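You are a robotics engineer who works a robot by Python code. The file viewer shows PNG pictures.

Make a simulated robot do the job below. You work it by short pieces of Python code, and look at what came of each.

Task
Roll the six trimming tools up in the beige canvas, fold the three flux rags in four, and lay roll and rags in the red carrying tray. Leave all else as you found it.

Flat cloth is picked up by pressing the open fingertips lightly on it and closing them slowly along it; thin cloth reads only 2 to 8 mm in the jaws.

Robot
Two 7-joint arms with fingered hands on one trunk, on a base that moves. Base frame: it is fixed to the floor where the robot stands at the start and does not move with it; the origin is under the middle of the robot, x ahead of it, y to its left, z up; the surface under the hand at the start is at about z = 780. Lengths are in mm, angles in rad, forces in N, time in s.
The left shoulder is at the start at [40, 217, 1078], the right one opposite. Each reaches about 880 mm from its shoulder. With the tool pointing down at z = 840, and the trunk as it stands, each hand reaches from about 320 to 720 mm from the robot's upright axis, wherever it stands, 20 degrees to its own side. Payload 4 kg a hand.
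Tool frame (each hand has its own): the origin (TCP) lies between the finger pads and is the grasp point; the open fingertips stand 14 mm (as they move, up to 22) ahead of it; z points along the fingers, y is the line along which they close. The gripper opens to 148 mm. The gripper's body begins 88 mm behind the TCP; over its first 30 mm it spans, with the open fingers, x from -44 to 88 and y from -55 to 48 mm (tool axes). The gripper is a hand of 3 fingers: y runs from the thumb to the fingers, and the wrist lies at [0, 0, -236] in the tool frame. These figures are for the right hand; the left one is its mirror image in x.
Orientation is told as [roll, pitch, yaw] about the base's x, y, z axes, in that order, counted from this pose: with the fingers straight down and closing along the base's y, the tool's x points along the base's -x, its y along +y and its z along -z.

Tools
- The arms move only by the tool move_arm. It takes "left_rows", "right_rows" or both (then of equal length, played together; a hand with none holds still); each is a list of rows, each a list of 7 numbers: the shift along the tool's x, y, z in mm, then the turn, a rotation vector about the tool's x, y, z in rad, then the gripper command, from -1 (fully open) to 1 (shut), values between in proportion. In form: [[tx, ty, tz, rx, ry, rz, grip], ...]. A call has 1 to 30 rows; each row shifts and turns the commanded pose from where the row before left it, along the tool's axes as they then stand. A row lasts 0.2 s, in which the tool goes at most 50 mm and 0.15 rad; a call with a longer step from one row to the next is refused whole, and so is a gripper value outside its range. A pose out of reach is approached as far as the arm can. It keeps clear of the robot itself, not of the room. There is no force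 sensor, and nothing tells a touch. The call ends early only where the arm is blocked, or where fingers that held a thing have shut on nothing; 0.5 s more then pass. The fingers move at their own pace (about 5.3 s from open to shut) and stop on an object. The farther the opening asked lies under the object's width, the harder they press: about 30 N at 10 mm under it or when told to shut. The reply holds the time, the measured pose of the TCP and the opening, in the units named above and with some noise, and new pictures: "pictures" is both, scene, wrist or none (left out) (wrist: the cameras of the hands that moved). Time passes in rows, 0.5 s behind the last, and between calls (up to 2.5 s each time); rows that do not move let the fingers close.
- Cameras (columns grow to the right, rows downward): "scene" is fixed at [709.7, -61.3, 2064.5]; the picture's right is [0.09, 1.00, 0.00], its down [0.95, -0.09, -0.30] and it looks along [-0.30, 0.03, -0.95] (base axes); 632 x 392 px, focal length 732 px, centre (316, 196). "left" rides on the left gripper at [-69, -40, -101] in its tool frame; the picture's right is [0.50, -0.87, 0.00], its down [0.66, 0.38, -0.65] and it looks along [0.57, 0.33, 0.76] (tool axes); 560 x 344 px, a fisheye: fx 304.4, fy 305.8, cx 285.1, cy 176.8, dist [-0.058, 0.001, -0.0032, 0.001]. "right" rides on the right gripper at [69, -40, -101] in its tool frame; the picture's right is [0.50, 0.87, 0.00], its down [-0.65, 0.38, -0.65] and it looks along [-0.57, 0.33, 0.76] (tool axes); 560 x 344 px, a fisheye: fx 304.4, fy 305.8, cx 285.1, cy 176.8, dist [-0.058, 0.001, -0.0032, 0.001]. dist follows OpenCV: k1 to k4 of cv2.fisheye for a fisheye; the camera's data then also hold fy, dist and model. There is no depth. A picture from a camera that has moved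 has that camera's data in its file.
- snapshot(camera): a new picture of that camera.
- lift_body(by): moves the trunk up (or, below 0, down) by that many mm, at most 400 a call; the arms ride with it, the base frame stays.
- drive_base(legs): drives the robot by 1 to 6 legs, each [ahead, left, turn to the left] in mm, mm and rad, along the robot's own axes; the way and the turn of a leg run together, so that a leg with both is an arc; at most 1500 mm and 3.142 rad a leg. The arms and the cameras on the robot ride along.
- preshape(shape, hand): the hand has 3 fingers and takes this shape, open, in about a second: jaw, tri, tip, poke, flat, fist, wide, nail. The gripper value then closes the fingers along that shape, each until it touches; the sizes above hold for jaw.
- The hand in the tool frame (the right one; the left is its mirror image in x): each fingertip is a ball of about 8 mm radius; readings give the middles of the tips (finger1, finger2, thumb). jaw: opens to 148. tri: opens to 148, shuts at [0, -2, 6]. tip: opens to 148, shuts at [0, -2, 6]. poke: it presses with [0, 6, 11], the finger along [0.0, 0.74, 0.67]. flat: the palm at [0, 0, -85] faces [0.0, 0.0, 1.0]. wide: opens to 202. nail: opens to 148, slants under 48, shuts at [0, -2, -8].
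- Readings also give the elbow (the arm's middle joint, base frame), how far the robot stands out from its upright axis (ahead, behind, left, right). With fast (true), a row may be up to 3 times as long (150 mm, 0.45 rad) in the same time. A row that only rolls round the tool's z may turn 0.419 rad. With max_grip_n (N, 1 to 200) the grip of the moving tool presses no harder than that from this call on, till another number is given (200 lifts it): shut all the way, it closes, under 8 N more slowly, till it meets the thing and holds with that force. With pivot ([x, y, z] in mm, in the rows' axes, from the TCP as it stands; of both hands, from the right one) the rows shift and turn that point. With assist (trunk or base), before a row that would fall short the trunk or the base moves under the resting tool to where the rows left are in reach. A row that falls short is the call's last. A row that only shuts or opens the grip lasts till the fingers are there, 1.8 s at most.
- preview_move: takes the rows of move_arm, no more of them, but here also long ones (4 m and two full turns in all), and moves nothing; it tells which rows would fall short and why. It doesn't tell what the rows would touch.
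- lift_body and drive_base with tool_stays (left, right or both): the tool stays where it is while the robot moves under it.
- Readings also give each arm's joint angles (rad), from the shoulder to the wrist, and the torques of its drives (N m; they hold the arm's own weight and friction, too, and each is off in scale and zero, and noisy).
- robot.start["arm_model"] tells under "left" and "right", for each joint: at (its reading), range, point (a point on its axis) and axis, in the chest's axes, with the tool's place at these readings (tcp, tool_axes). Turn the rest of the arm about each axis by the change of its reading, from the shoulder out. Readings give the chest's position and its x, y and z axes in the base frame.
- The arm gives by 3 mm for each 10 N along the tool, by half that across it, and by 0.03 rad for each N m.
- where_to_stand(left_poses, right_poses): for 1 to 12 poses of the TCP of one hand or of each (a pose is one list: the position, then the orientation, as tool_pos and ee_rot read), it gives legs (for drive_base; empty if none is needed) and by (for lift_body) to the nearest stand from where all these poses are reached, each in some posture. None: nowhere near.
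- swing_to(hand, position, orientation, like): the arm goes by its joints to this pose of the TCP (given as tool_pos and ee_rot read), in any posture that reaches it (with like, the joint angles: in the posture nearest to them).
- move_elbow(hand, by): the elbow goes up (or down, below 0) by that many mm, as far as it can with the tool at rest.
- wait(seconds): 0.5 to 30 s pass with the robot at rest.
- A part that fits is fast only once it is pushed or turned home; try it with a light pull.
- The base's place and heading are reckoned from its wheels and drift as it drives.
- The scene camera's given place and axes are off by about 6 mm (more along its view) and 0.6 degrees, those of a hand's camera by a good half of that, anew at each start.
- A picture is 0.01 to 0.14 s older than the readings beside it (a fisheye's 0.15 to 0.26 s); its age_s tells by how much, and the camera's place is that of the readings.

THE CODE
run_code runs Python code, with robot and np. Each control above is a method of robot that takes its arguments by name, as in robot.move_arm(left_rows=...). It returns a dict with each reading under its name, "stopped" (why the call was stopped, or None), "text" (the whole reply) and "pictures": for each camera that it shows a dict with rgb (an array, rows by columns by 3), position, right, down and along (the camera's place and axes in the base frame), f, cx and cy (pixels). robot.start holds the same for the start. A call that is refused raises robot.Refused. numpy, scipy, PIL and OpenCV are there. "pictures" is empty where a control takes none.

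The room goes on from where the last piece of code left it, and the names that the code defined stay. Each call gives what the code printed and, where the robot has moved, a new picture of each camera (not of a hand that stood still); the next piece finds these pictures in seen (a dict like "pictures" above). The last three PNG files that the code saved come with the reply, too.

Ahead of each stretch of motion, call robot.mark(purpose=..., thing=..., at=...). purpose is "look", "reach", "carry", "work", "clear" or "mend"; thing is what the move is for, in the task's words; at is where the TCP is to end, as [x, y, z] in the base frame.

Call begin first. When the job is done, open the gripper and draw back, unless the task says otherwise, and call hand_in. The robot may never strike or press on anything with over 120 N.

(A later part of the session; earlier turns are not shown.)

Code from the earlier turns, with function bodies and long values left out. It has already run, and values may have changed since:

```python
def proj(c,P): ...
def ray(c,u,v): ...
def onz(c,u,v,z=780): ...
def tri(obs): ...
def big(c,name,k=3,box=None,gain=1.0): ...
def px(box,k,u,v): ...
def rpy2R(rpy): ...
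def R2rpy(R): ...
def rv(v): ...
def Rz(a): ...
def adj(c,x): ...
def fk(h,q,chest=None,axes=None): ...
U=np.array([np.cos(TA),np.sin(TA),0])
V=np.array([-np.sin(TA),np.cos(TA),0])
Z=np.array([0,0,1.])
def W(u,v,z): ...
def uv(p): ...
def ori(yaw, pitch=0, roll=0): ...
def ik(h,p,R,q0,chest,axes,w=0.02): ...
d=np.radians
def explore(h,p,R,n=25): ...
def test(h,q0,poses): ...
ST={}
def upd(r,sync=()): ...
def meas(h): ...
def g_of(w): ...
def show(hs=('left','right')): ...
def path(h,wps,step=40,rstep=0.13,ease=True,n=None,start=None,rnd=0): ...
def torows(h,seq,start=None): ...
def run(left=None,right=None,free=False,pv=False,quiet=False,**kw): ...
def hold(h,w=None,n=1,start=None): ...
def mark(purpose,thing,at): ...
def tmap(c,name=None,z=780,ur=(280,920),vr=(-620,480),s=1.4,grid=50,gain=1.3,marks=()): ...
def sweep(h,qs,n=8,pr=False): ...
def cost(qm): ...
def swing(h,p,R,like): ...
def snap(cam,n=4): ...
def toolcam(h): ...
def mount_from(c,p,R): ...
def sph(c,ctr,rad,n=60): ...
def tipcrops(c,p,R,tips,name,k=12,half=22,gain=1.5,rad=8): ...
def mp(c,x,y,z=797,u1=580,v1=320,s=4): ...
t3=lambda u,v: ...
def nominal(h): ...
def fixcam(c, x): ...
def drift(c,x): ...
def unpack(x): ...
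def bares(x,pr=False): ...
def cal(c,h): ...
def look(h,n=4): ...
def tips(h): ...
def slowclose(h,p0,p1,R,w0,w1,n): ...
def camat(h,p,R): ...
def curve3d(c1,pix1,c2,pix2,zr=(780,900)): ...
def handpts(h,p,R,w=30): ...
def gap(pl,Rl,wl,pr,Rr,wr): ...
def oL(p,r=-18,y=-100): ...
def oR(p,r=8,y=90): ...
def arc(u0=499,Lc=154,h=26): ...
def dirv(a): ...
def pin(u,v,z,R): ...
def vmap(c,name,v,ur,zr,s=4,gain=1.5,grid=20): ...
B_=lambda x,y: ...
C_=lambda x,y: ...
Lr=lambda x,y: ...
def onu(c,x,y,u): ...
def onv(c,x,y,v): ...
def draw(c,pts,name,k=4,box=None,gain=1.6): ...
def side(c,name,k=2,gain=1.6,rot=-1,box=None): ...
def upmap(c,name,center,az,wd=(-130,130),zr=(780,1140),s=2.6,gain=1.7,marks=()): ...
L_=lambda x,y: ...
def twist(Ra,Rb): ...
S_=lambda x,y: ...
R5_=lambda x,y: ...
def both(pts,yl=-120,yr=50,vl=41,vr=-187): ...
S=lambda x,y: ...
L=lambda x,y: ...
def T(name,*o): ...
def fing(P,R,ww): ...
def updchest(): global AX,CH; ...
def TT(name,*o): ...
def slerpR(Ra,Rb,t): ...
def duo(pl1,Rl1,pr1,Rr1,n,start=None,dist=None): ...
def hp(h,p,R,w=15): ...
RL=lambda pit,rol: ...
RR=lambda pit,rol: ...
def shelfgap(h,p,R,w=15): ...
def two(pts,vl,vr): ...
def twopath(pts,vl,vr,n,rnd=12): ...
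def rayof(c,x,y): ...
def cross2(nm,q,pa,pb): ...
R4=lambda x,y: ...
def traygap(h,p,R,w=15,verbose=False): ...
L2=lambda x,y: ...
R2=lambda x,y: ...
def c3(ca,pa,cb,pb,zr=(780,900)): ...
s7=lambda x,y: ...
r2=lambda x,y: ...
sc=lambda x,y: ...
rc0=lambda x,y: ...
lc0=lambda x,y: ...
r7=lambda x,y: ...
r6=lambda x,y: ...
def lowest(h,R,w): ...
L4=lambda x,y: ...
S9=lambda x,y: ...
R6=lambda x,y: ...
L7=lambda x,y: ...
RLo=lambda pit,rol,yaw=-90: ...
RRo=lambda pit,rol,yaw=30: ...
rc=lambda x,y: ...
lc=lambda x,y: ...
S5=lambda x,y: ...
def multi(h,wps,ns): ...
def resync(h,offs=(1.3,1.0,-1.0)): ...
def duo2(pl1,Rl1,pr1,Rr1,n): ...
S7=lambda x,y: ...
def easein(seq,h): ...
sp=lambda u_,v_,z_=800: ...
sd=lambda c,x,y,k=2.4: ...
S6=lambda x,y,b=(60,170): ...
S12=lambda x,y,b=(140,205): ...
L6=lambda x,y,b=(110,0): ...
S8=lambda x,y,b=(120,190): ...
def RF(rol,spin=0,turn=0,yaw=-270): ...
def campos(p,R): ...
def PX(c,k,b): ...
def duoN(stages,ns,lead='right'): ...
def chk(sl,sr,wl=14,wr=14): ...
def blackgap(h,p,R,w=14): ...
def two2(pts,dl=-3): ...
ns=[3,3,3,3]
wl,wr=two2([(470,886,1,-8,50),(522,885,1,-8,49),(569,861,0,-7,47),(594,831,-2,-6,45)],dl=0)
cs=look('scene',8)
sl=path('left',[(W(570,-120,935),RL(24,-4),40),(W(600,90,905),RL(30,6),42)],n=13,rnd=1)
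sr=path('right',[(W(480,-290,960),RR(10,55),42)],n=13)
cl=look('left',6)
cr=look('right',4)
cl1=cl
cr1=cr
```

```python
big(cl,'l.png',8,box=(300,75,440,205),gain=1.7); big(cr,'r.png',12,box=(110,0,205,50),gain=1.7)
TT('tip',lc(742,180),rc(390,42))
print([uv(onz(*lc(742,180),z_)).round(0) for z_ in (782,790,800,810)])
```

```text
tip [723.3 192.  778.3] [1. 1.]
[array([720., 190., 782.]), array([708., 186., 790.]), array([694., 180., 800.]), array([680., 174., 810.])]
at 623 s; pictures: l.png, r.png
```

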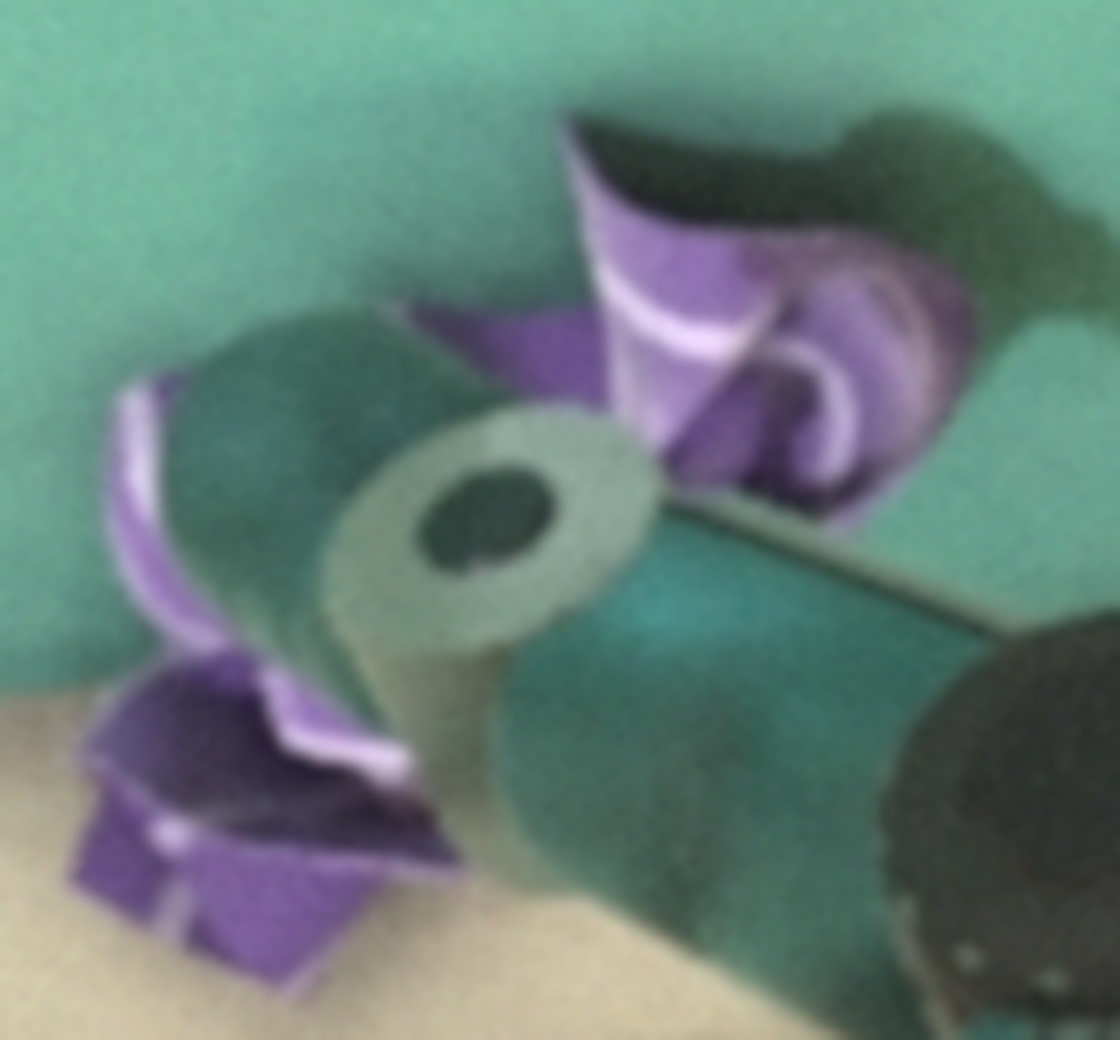

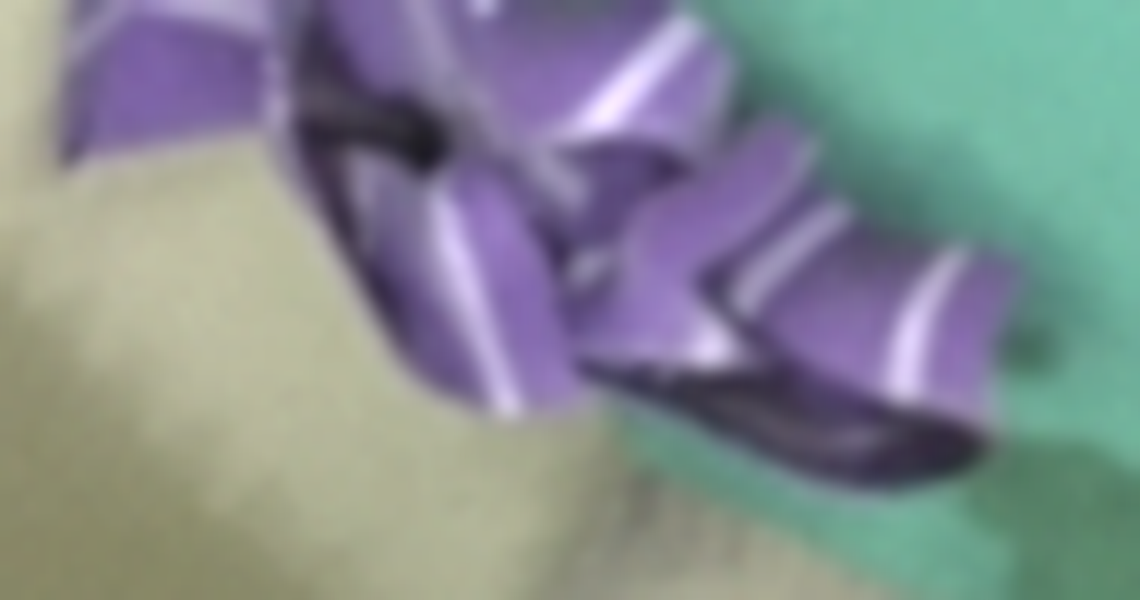

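```python
a_=PX(cl,8,(300,75)); b_=PX(cr,12,(110,0))
TT('tip',a_(562,112),b_(1025,262))
TT('stripe low',a_(600,270),b_(960,248))
TT('stripe high',a_(745,345),b_(905,400))
TT('arch top',a_(790,232),b_(990,425))
TT('arch left',a_(965,290),b_(880,490))
TT('stripe2 low',a_(618,400),b_(845,203))
print([uv(onz(*a_(x,y),783)).round(0) for x,y in[(562,112),(600,270),(618,400),(385,303)]])
print(uv(cl['position']).round(0),uv(cr['position']).round(0))
```

```text
tip [720.3 190.2 779.7] [0.5 0.5]
stripe low [738.1 197.6 785.7] [6.4 6.4]
stripe high [731.4 211.5 807.7] [1. 1.]
arch top [714.2 213.4 803.1] [0.2 0.2]
arch left [732.1 244.8 809.7] [7.8 7.8]
stripe2 low [768.1 207.7 786.7] [8.6 8.6]
[array([717., 189., 783.]), array([755., 204., 783.]), array([793., 217., 783.]), array([762., 174., 783.])]
[480.  91. 950.] [ 509. -416.  964.]
at 623 s; pictures: none, as the robot has not moved
```

```python
Rq=Rz(d(50))@ori(d(-270),d(48),0); Pb=W(730,207,793); offl=1.2*U+1.5*V-1.1*Z
pq=Pb-6*Rq[:,2]; fing(pq+7*Z,Rq,42); print('lowest',[round(uv(pq)[2]+lowest('left',Rq,w_),1) for w_ in (42,28,14)],'cam',campos(pq,Rq))
pre=pq-38*Rq[:,2]+10*Z
test('left',ST['left_joint angles'],[('pre',pre,Rq),('pq',pq,Rq),('lift',W(700,190,860),Rq),('l2',W(600,110,965),Rz(d(25))@ori(d(-240),d(42),0)),('l3',W(495,10,1080),RLo(30,-5,-212)),('top',W(470,-55,1168),RLo(20,-12,-210))])
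s=path('left',[(pre-offl,Rq,42)],n=12)
r=robot.preview_move(left_rows=torows('left',s+path('left',[(pq-offl,Rq)],n=3,start=s[-1]))); print(r['text'][:300])
print([shelfgap('left',a[0],a[1],42) for a in s], np.linalg.norm(np.array(torows('left',s))[:,3:6],axis=1).max())
```

```text
f1 [743. 183. 789.]
   f2 [705. 216. 789.]
   th [742. 222. 822.]
lowest [np.float64(773.2), np.float64(775.8), np.float64(778.4)] cam [643. 211. 894.]
pre                    [ 1.48  0.59 -1.71  1.21  1.21 -1.66 -0.97] err 0.0 0.0 elbow [ 358.  183. 1045.] wrist [596.  48. 990.]
pq                     [ 1.43  0.54 -1.72  1.02  1.13 -1.48 -1.09] err 0.0 0.0 elbow [ 363.  169. 1025.] wrist [615.  69. 955.]
lift                   [ 1.54  0.63 -1.72  1.28  1.27 -1.71 -0.96] err 0.0 0.0 elbow [ 351.  198. 1063.] wrist [ 587.   56. 1018.]
l2                     [ 1.79  0.88 -1.67  1.92  1.58 -1.85 -0.55] err 0.0 0.0 elbow [ 291.  268. 1129.] wrist [ 457.   43. 1140.]
l3                     [ 2.12  0.88 -1.58  2.03  2.2  -1.83 -0.36] err 0.0 0.0 elbow [ 257.  269. 1210.] wrist [ 377.   28. 1283.]
top                    [ 2.29  0.69 -1.58  1.74  2.6  -1.92 -0.32] err 0.0 0.0 elbow [ 265.  216. 1276.] wrist [ 389.   -9. 1385.]
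every row is in reach
left fingertips at the last pose, as now bent (base frame): [[730.0, 97.0, 781.0], [763.0, 59.0, 781.0], [769.0, 97.0, 814.0]]
[76, 67, 61, 57, 58, 61, 68, 77, 88, 101, 115, 122] 0.12902818961006554
at 623 s; pictures: scene
```

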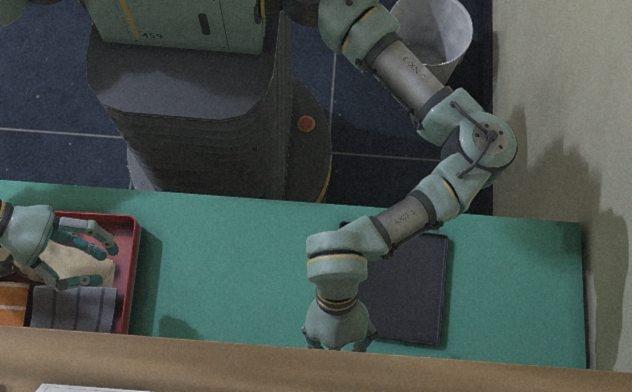

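```python
Rq=Rz(d(50))@ori(d(-270),d(44),0); pq=Pb-6*Rq[:,2]; pre=pq-36*Rq[:,2]+10*Z
print('lowest',[round(float(lowest('left',Rq,w_)),1) for w_ in (42,28,14)])
s=path('left',[(pre-offl,Rq,42)],n=12)
r=robot.preview_move(left_rows=torows('left',s+path('left',[(pq-offl,Rq)],n=3,start=s[-1]))); print(r['text'][:30])
mark('reach','purple flux rag',pq)
run(left=s)
cl=look('left',6); cl2=cl
P=pq+6*Z; pts=[('P',Pb)]+[(n_,P+Rq@(np.array(t)*29+[0,0,6])) for n_,t in [('f2',[0.866,0.5,0]),('f1',[-0.866,0.5,0]),('th',[0,-1,0])]]
draw(cl,pts+[('tip',W(720.3,190.2,781)),('arch',W(714.2,213.4,803))],'l.png',k=4,box=(140,0,440,250),gain=1.6)
```

```text
lowest [-23.4, -21.0, -18.5]
every row is in reach
left fin
left uvz [711.6 182.8 833.2] meas-cmd [ 1.6 -0.4 -1.1] drot [-0.003  0.004 -0.002] w 41.6 q [ 1.42  0.6  -1.51  1.18  1.22 -1.72 -1.08] elbow [ 355.  186. 1031.]
t 626.4 stopped None chest [   5. -213. 1078.]
at 626 s; pictures: scene, left, l.png
```

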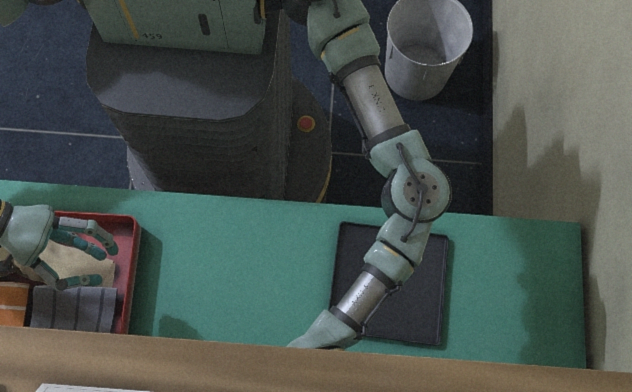

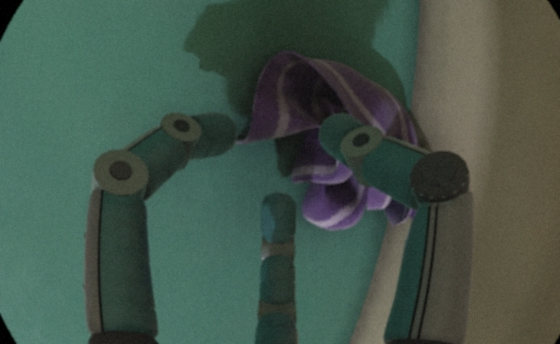

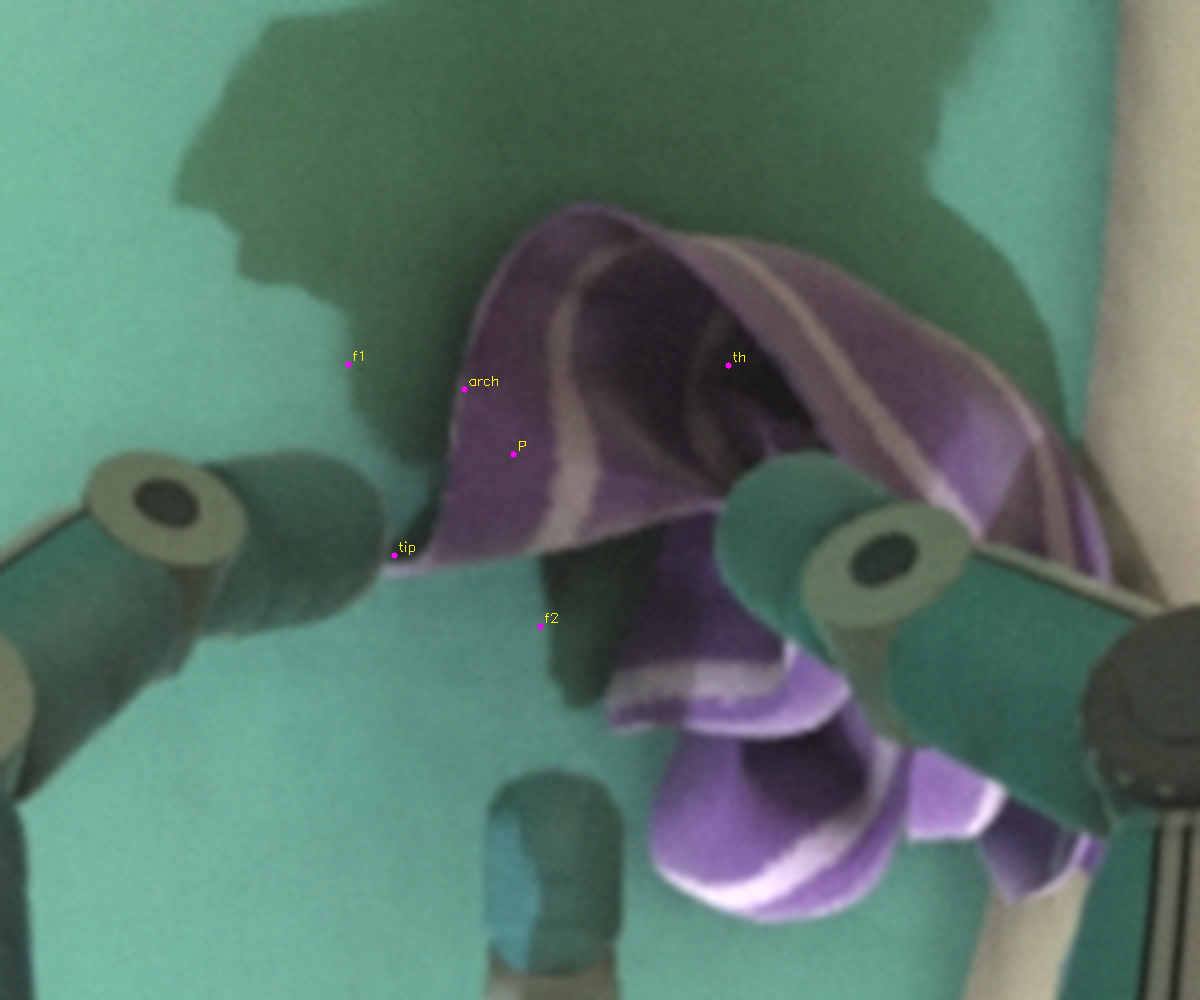

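```python
a_=PX(cl1,8,(300,75)); b_=PX(cl2,4,(140,0)); c_=PX(cr1,12,(110,0))
TT('tip',a_(562,112),b_(385,572))
TT('tip3',a_(562,112),b_(385,572),c_(1025,262))
TT('stripe low',a_(600,270),b_(552,548))
TT('stripe low r',c_(960,248),b_(552,548))
TT('stripe high',a_(745,345),b_(575,400))
TT('stripe high r',c_(905,400),b_(575,400))
for q in [(440,520),(450,450),(465,370),(490,290)]:
    best=min(((tri([a_(*p),b_(*q)])[1][0],p) for p in [(580,150),(600,185),(625,205),(660,220),(700,226),(740,229),(790,232),(850,230),(900,240)]),key=lambda t:t[0])
    TT(f'Eb {q} {best[1]}',a_(*best[1]),b_(*q))
print(uv(cl2['position']).round(0))
print([uv(onz(*b_(x,y),783)).round(0) for x,y in[(385,572),(430,565),(552,548),(715,505),(610,725)]])
```

```text
tip [717.6 188.3 782.9] [0.7 0.7]
tip3 [719.3 188.5 780.5] [1.3 0.9 0.7]
stripe low [737.4 195.5 794.4] [1. 1.]
stripe low r [739.1 195.3 783.8] [5.6 5.6]
stripe high [729.5 212.9 808.5] [2.4 2.4]
stripe high r [731.3 215.  805.3] [1.1 1.1]
Eb (440, 520) (660, 220) [715.3 196.6 800.4] [0.3 0.3]
Eb (450, 450) (740, 229) [713.2 205.8 803.2] [0.5 0.5]
Eb (465, 370) (790, 232) [715.5 215.3 801.3] [1. 1.]
Eb (490, 290) (900, 240) [713.6 227.3 804.9] [1. 1.]
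[635. 198. 936.]
[array([718., 188., 783.]), array([725., 190., 783.]), array([746., 195., 783.]), array([779., 206., 783.]), array([764., 167., 783.])]
at 626 s; pictures: none, as the robot has not moved
```

```python
Pb=W(729,204,795.5); p1=Pb-6*Rq[:,2]-offl; p0=p1+4.8*Z
fing(p0+offl,Rq,42)
s=path('left',[(p0,Rq,42)],n=4)
s+=slowclose('left',p0,p1,Rq,42,8,7)+[(p1,Rq,1.0)]
mark('reach','purple flux rag',p1)
run(left=s,max_grip_n=20)
print(ST['left_fingertips'])
s=path('left',[(p1+25*Z-8*U-4*V,Rq)],n=3)
run(left=s)
print(ST['left_fingertips'])
cl=look('left',5); big(cl,'l.png',4,box=(140,0,440,250),gain=1.7)
```

```text
f1 [742. 180. 790.]
   f2 [703. 212. 790.]
   th [742. 220. 820.]
left uvz [727.4 198.4 799.9] meas-cmd [ 2.3 -0.9 -1. ] drot [-0.003  0.004 -0.002] w 16.9 q [ 1.37  0.56 -1.52  1.02  1.14 -1.56 -1.18] elbow [ 359.  171. 1015.]
t 630.3 stopped None chest [   4. -213. 1078.]
[[-7.2, 4.4, 1.8], [8.2, 4.3, 1.9], [0.0, -11.2, 2.7]]
left uvz [719.2 195.6 823.4] meas-cmd [ 2.1  0.3 -2.5] drot [-0.003  0.004 -0.002] w 16.9 q [ 1.4   0.6  -1.5   1.12  1.18 -1.65 -1.14] elbow [ 355.  184. 1025.]
t 631.4 stopped None chest [   5. -213. 1078.]
[[-7.2, 4.4, 1.8], [8.2, 4.3, 1.9], [0.0, -11.2, 2.7]]
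at 631 s; pictures: scene, left, l.png
```

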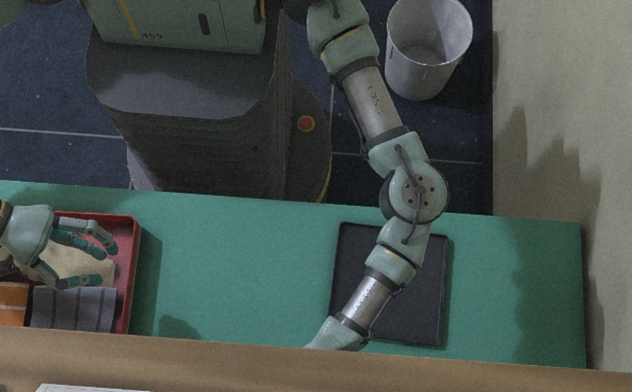

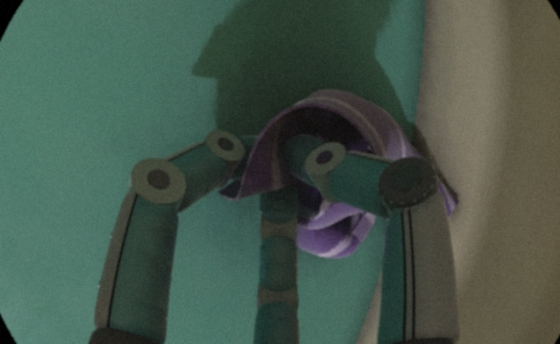

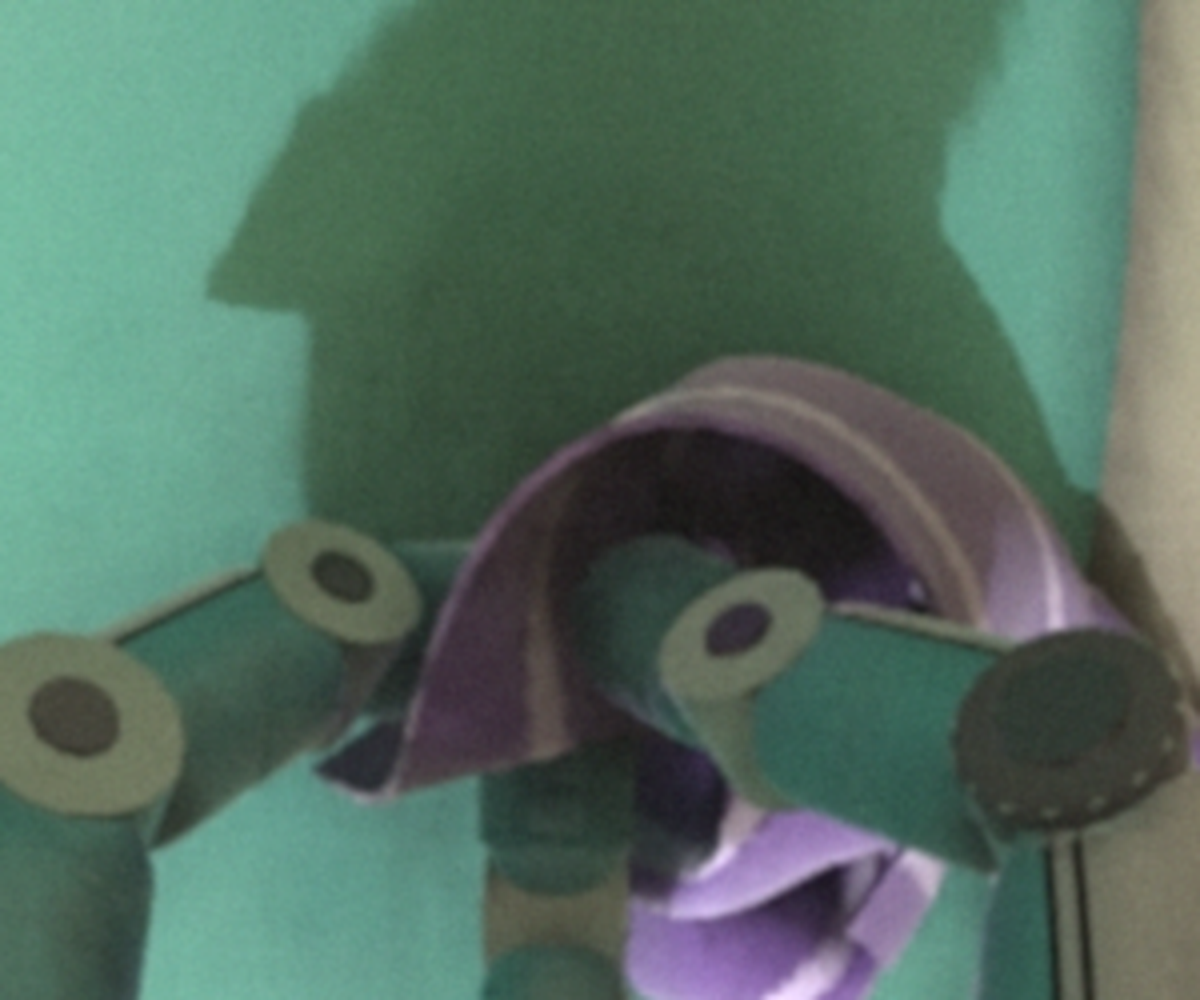

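```python
Rt=lambda az,p: Rz(d(az))@ori(d(-270),d(p),0)
wp=[(W(685,110,885),Rt(25,46)),(W(595,15,975),Rt(-10,48)),(W(505,-35,1080),Rt(-45,50)),(W(485,-45,1168),Rt(-72,52))]
sl=path('left',wp,n=20,rnd=1)
sr=hold('right',42,10)+path('right',[(W(485,-235,950),RR(5,64),42)],n=10)
chk(sl,sr,14,42)
test('left',ST['left_joint angles'],[(str(i),*w) for i,w in enumerate(wp)])
```

```text
dist [542, 515, 489, 463, 438, 412, 388, 363, 340, 321, 303, 286, 272, 261, 255, 255, 260, 267, 277, 282]
gap 207.0 shelf 68 126 tray 283 85 low 816 914
left 20 max step 29.2 0.112
right 20 max step 6.2 0.02
every row is in reach

0                      [ 1.46  0.74 -1.49  1.6   1.21 -1.66 -1.27] err 0.0 0.0 elbow [ 328.  230. 1047.] wrist [ 531.   38. 1049.]
1                      [ 1.56  0.93 -1.37  2.06  1.4  -1.51 -1.69] err 0.0 0.0 elbow [ 282.  281. 1081.] wrist [ 423.   45. 1133.]
2                      [ 1.63  1.03 -1.09  2.09  1.99 -1.41 -2.39] err 0.0 0.0 elbow [ 249.  306. 1104.] wrist [ 377.   93. 1232.]
3                      [ 1.7   0.9  -0.93  1.71  2.58 -1.7  -2.88] err 0.0 0.0 elbow [ 281.  278. 1125.] wrist [ 428.  132. 1313.]
at 631 s; pictures: scene
```

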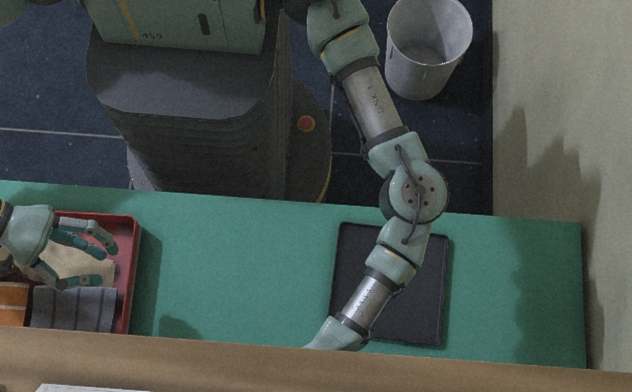

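```python
wp=[(W(685,110,885),Rt(30,46)),(W(595,15,975),Rt(5,48)),(W(505,-35,1080),Rt(-20,48)),(W(485,-45,1170),Rt(-40,48))]
sl=path('left',wp,n=20,rnd=1)
chk(sl,sr,14,42)
mark('carry','purple flux rag',wp[-1][0])
run(left=sl,right=sr)
print(ST['left_fingertips'])
```

```text
dist [542, 516, 490, 465, 441, 417, 393, 370, 349, 329, 310, 292, 276, 264, 257, 255, 260, 268, 279, 284]
gap 196.0 shelf 84 126 tray 274 85 low 816 914
left 20 max step 27.5 0.089
right 20 max step 6.2 0.02
every row is in reach

left uvz [ 485.7  -41.8 1169.8] meas-cmd [ 0.7  3.2 -0.2] drot [-0.007  0.003 -0.004] w 16.7 q [ 1.91  0.95 -1.1   2.01  2.21 -1.66 -2.14] elbow [ 258.  284. 1170.]
right uvz [ 487.5 -232.8  948.3] meas-cmd [ 2.5  2.2 -1.7] drot [-0.    -0.003  0.   ] w 39.8 q [ 1.35  0.81 -1.35  1.92 -1.32  0.78  0.67] elbow [ 307. -674. 1027.]
t 635.9 stopped None chest [   4. -213. 1078.]
[[-8.1, 2.9, 3.6], [5.5, 3.4, 2.9], [0.0, -11.2, 2.7]]
at 636 s; pictures: scene, right, left
```

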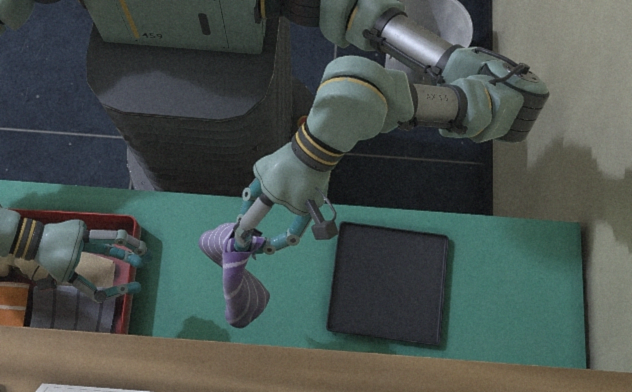

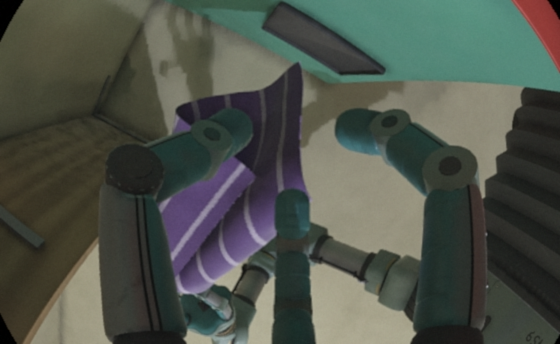

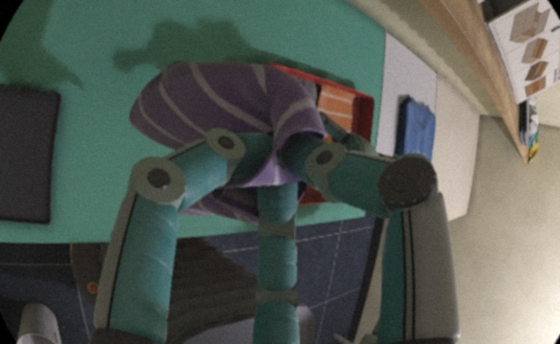

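```python
cs=look('scene',6); cl=look('left',4); cr=look('right',4)
big(cr,'r.png',2,gain=1.6); big(cl,'l.png',2,gain=1.5); big(cs,'s.png',6,box=(130,180,330,350),gain=1.6)
```

```text
at 639 s; pictures: r.png, l.png, s.png
```

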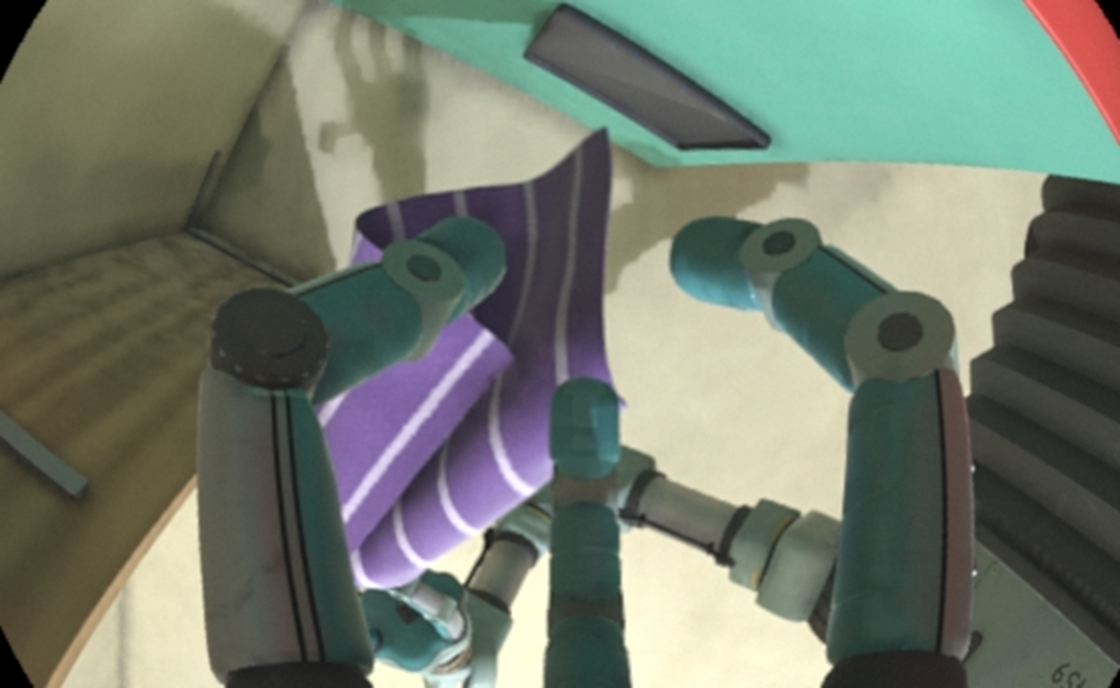

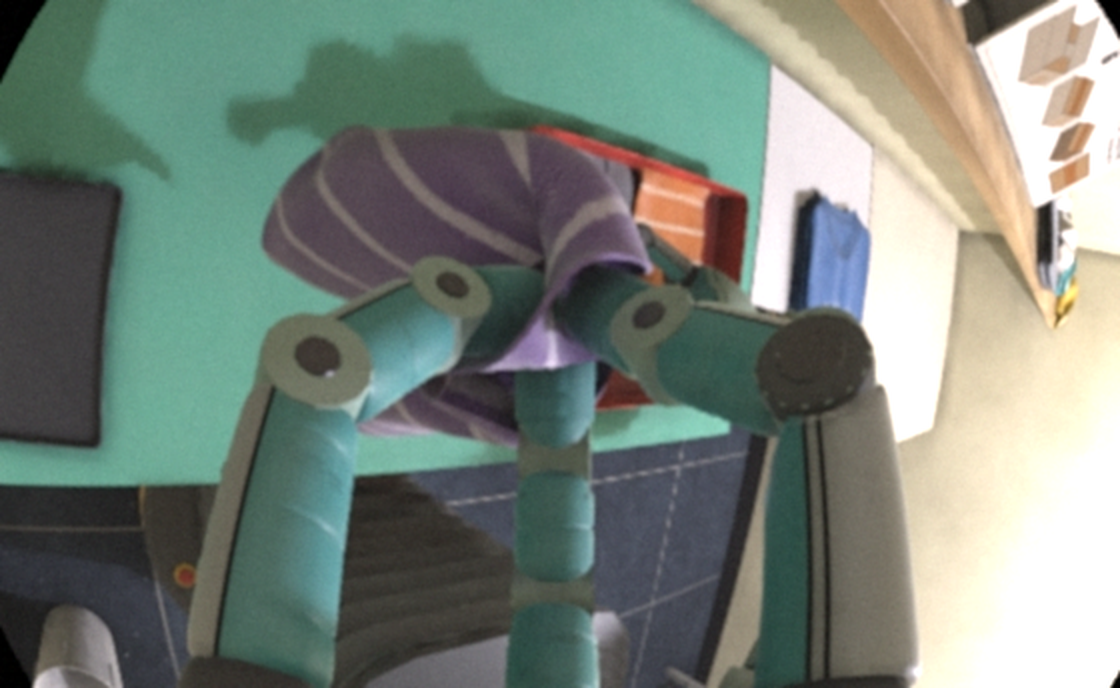

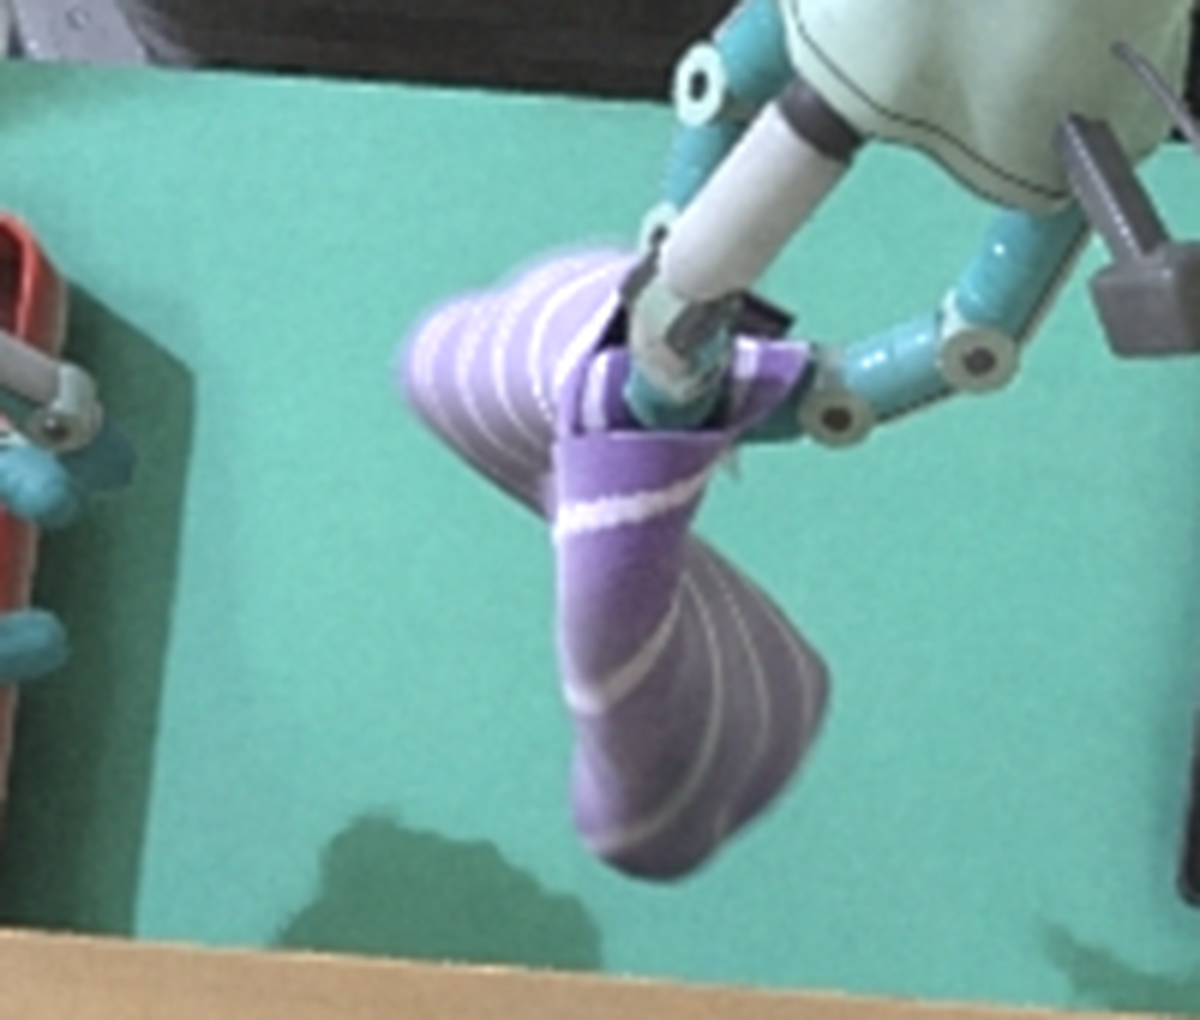

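```python
cs=look('scene',10); cl=look('left',8); cr=look('right',8)
big(cr,'r.png',4,box=(140,40,400,320),gain=1.7); big(cl,'l.png',5,box=(120,50,350,240),gain=1.7); big(cs,'s.png',10,box=(185,205,290,335),gain=1.5)
```

```text
at 639 s; pictures: r.png, l.png, s.png
```

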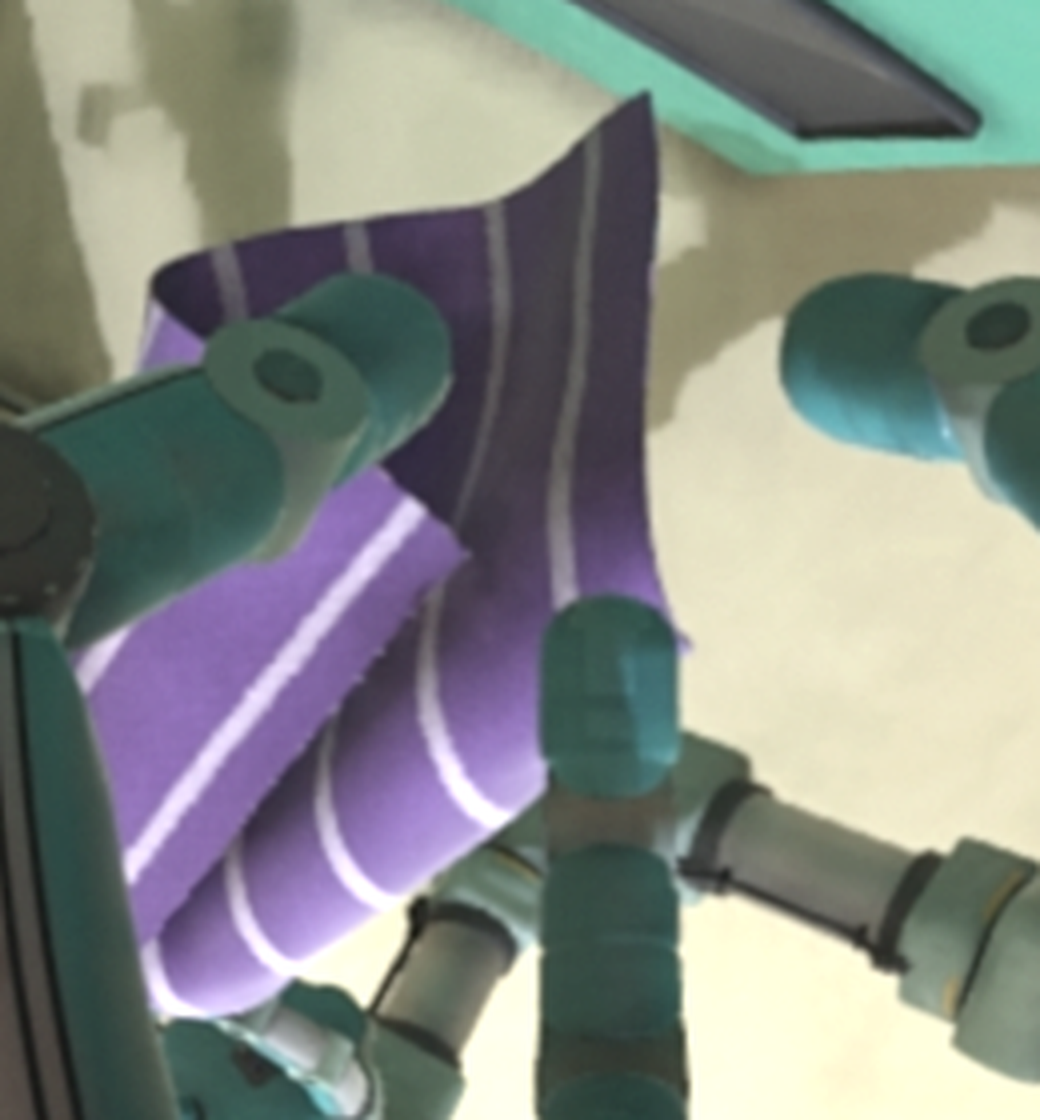

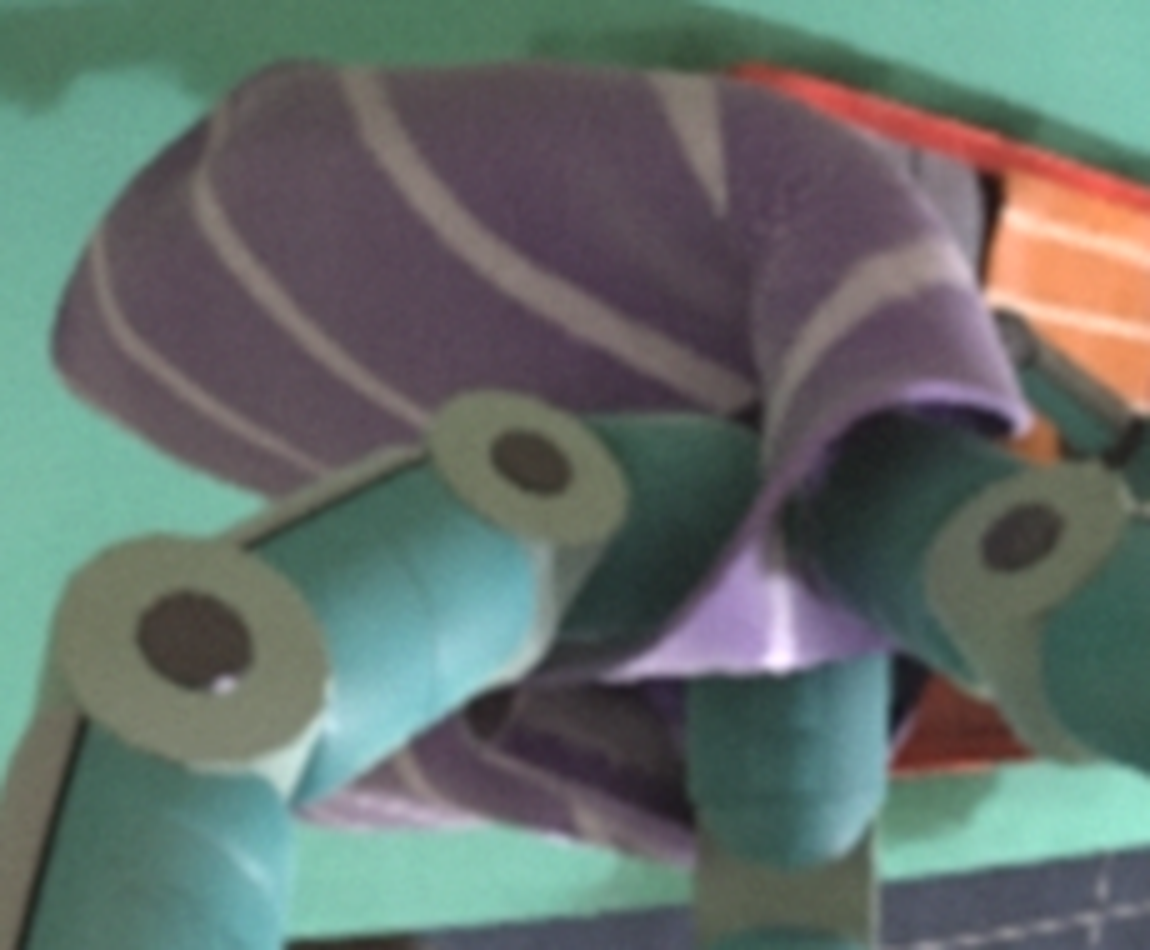

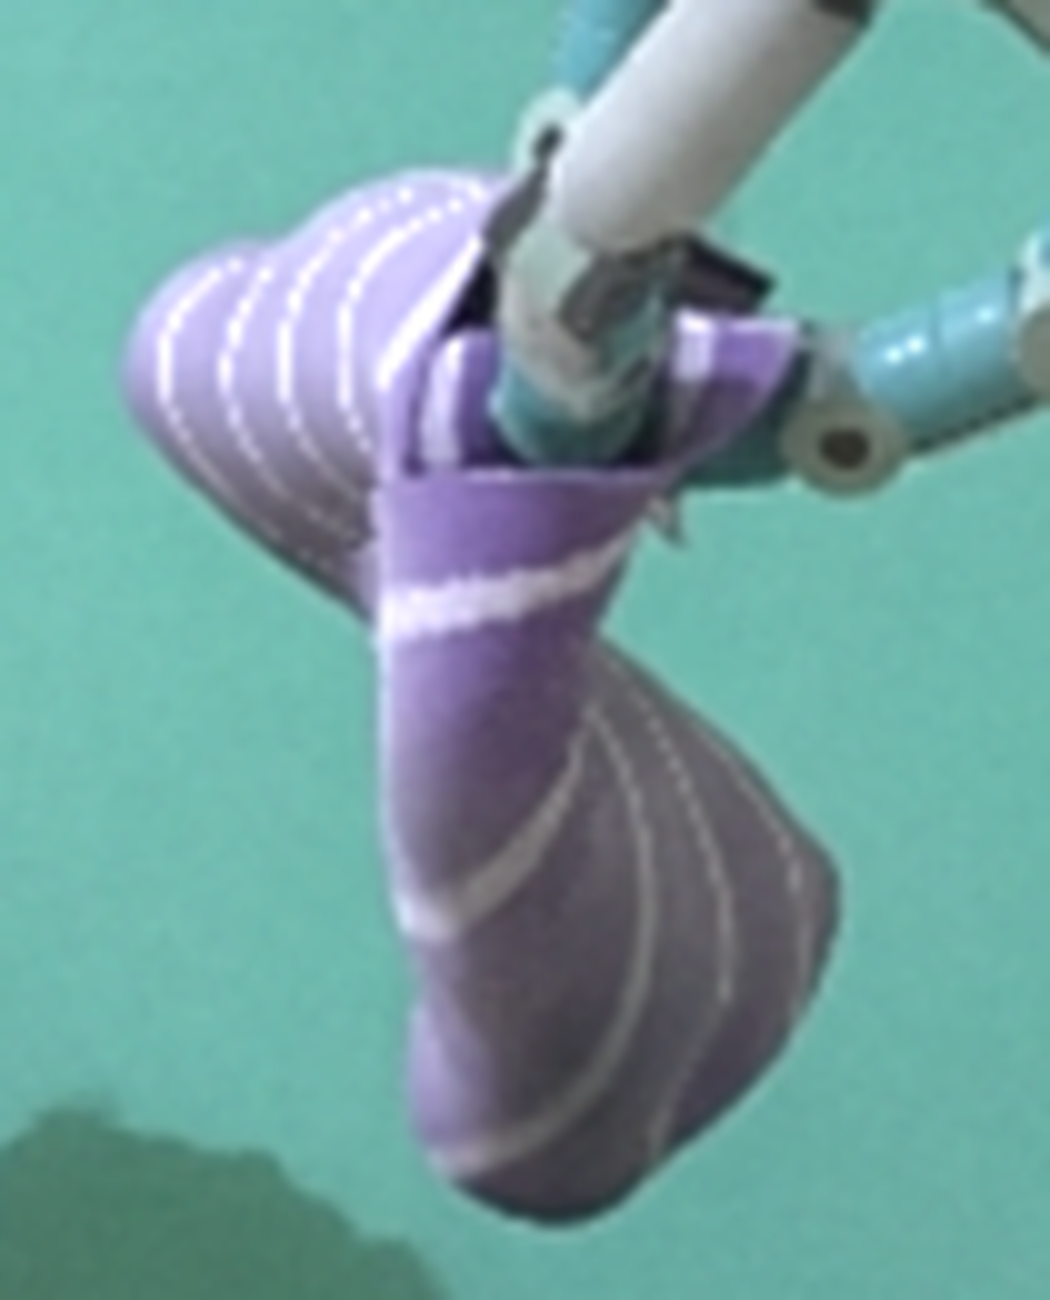

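```python
a_=PX(cr,4,(140,40)); b_=PX(cs,10,(185,205)); c_=PX(cl,5,(120,50))
H=TT('H',a_(692,650),b_(775,280))
TT('H l',c_(295,820),b_(775,280))
G=TT('G',a_(470,555),b_(365,545))
TT('bottom',a_(650,92),b_(685,548))
TT('bottom alt',a_(650,92),b_(775,280))
TT('tipB',c_(600,678),b_(798,322))
pb=meas('left')[0]+meas('left')[1][:,2]*6; print(uv(pb).round(0),np.linalg.norm(H-pb),np.linalg.norm(G-pb))
```

```text
H [410.7 -43.5 993.4] [16.6 16.6]
H l [ 451.8  -26.7 1102. ] [3.1 3.1]
G [471.8 -93.5 991.7] [0.3 0.3]
bottom [462.8 -54.4 878.3] [19.5 19.5]
bottom alt [439.8 -41.5 881.9] [41.5 41.5]
tipB [ 481.1  -16.6 1182.1] [0.1 0.1]
[ 489.  -45. 1166.] 189.41990971192632 181.58500929767956
at 639 s; pictures: none, as the robot has not moved
```

```python
print(uv(cr['position']).round(0))
for nm,q in [('H',(692,650)),('bottom',(650,92)),('far bend',(152,285))]:
    c,x,y=a_(*q); dd=ray(c,x,y)
    for v_ in (-100,-80,-60,-40,-20):
        t=(v_-uv(c['position'])[1])/(dd@V); P=c['position']+dd*t; qq=proj(cs,P)
        print(nm,uv(P).round(0),round(np.linalg.norm(P-pb)),((qq-[185,205]+0.5)*10).round(0))
```

```text
[ 523. -357.  933.]
H [ 417. -100.  987.] 200 [367. 199.]
H [409. -80. 991.] 195 [501. 149.]
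H [400. -60. 996.] 192 [634.  99.]
H [ 392.  -40. 1000.] 192 [769.  49.]
H [ 384.  -20. 1004.] 195 [904.  -1.]
bottom [ 488. -100.  883.] 288 [390. 792.]
bottom [485. -80. 879.] 289 [516. 789.]
bottom [483. -60. 875.] 291 [641. 787.]
bottom [480. -40. 871.] 295 [765. 784.]
bottom [477. -20. 868.] 299 [888. 781.]
far bend [ 562. -100.  969.] 217 [ 270. 1171.]
far bend [565. -80. 972.] 211 [ 399. 1199.]
far bend [568. -60. 975.] 208 [ 529. 1227.]
far bend [572. -40. 977.] 206 [ 661. 1256.]
far bend [575. -20. 980.] 206 [ 793. 1284.]
at 639 s; pictures: none, as the robot has not moved
```

```python
pn=W(470,-15,1150)
sl=path('left',[(W(478,-30,1160),Rt(12,47)),(pn,Rt(65,45))],n=16)
test('left',ST['left_joint angles'],[('a',W(478,-30,1160),Rt(12,47)),('b',pn,Rt(65,45)),('c',pn,Rt(100,45))])
r=robot.preview_move(left_rows=torows('left',sl)); print(r['text'][:200]); print(min(shelfgap('left',a[0],a[1]) for a in sl))
```

```text
a                      [ 2.41  0.66 -1.71  2.13  2.16 -1.97 -0.87] err 0.0 0.0 elbow [ 248.  206. 1303.] wrist [ 309.  -66. 1321.]
b                      [ 2.63  0.18 -2.27  1.74  2.65 -2.06 -0.26] err 0.0 0.0 elbow [ 234.   48. 1385.] wrist [ 400. -166. 1317.]
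c                      [ 2.6   0.03 -2.48  1.55  2.85 -2.09  0.04] err 18.5 0.202 elbow [ 2.460e+02 -1.000e+00  1.379e+03] wrist [ 455. -170. 1302.]
every row is in reach
left fingertips at the last pose, as now bent (base frame): [[457.0, -84.0, 1145.0], [467.0, -93.0, 1145.0], [469.0, -80.0, 1155.0]]
104
at 639 s; pictures: scene
```

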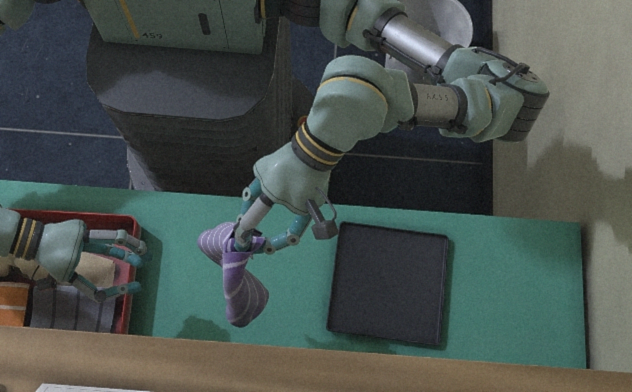

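```python
mark('work','purple flux rag',pn)
run(left=sl)
print(ST['left_fingertips'])
```

```text
left uvz [ 471.7  -12.4 1149.3] meas-cmd [ 1.7  2.6 -0.7] drot [-0.004 -0.001 -0.007] w 15.1 q [ 2.61  0.22 -2.22  1.77  2.65 -2.12 -0.21] elbow [ 238.   61. 1382.]
t 643.2 stopped None chest [   4. -214. 1078.]
[[-6.8, 3.8, 3.6], [7.7, 3.9, 3.3], [0.0, -11.2, 2.7]]
at 643 s; pictures: scene, left
```

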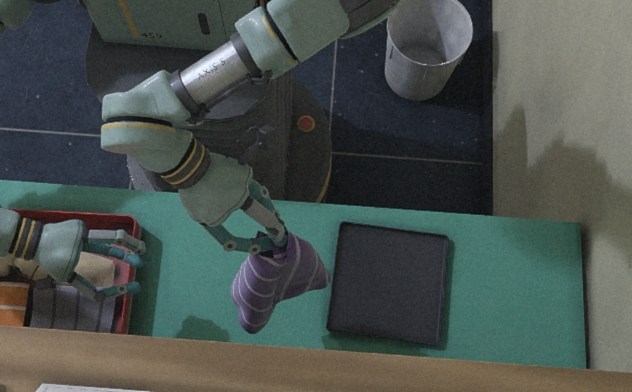

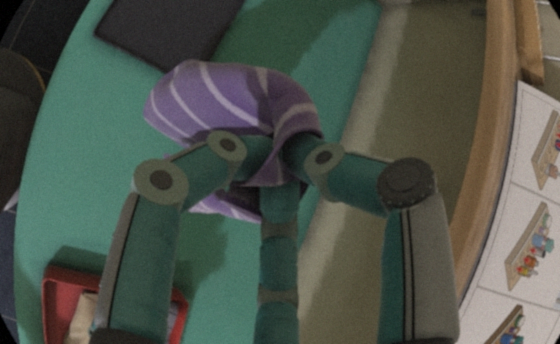

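```python
cs=look('scene',8); cl=look('left',4); cr=look('right',6)
big(cr,'r.png',2,gain=1.6); big(cl,'l.png',2,gain=1.5); big(cs,'s.png',6,box=(130,170,330,340),gain=1.5)
```

```text
at 644 s; pictures: r.png, l.png, s.png
```

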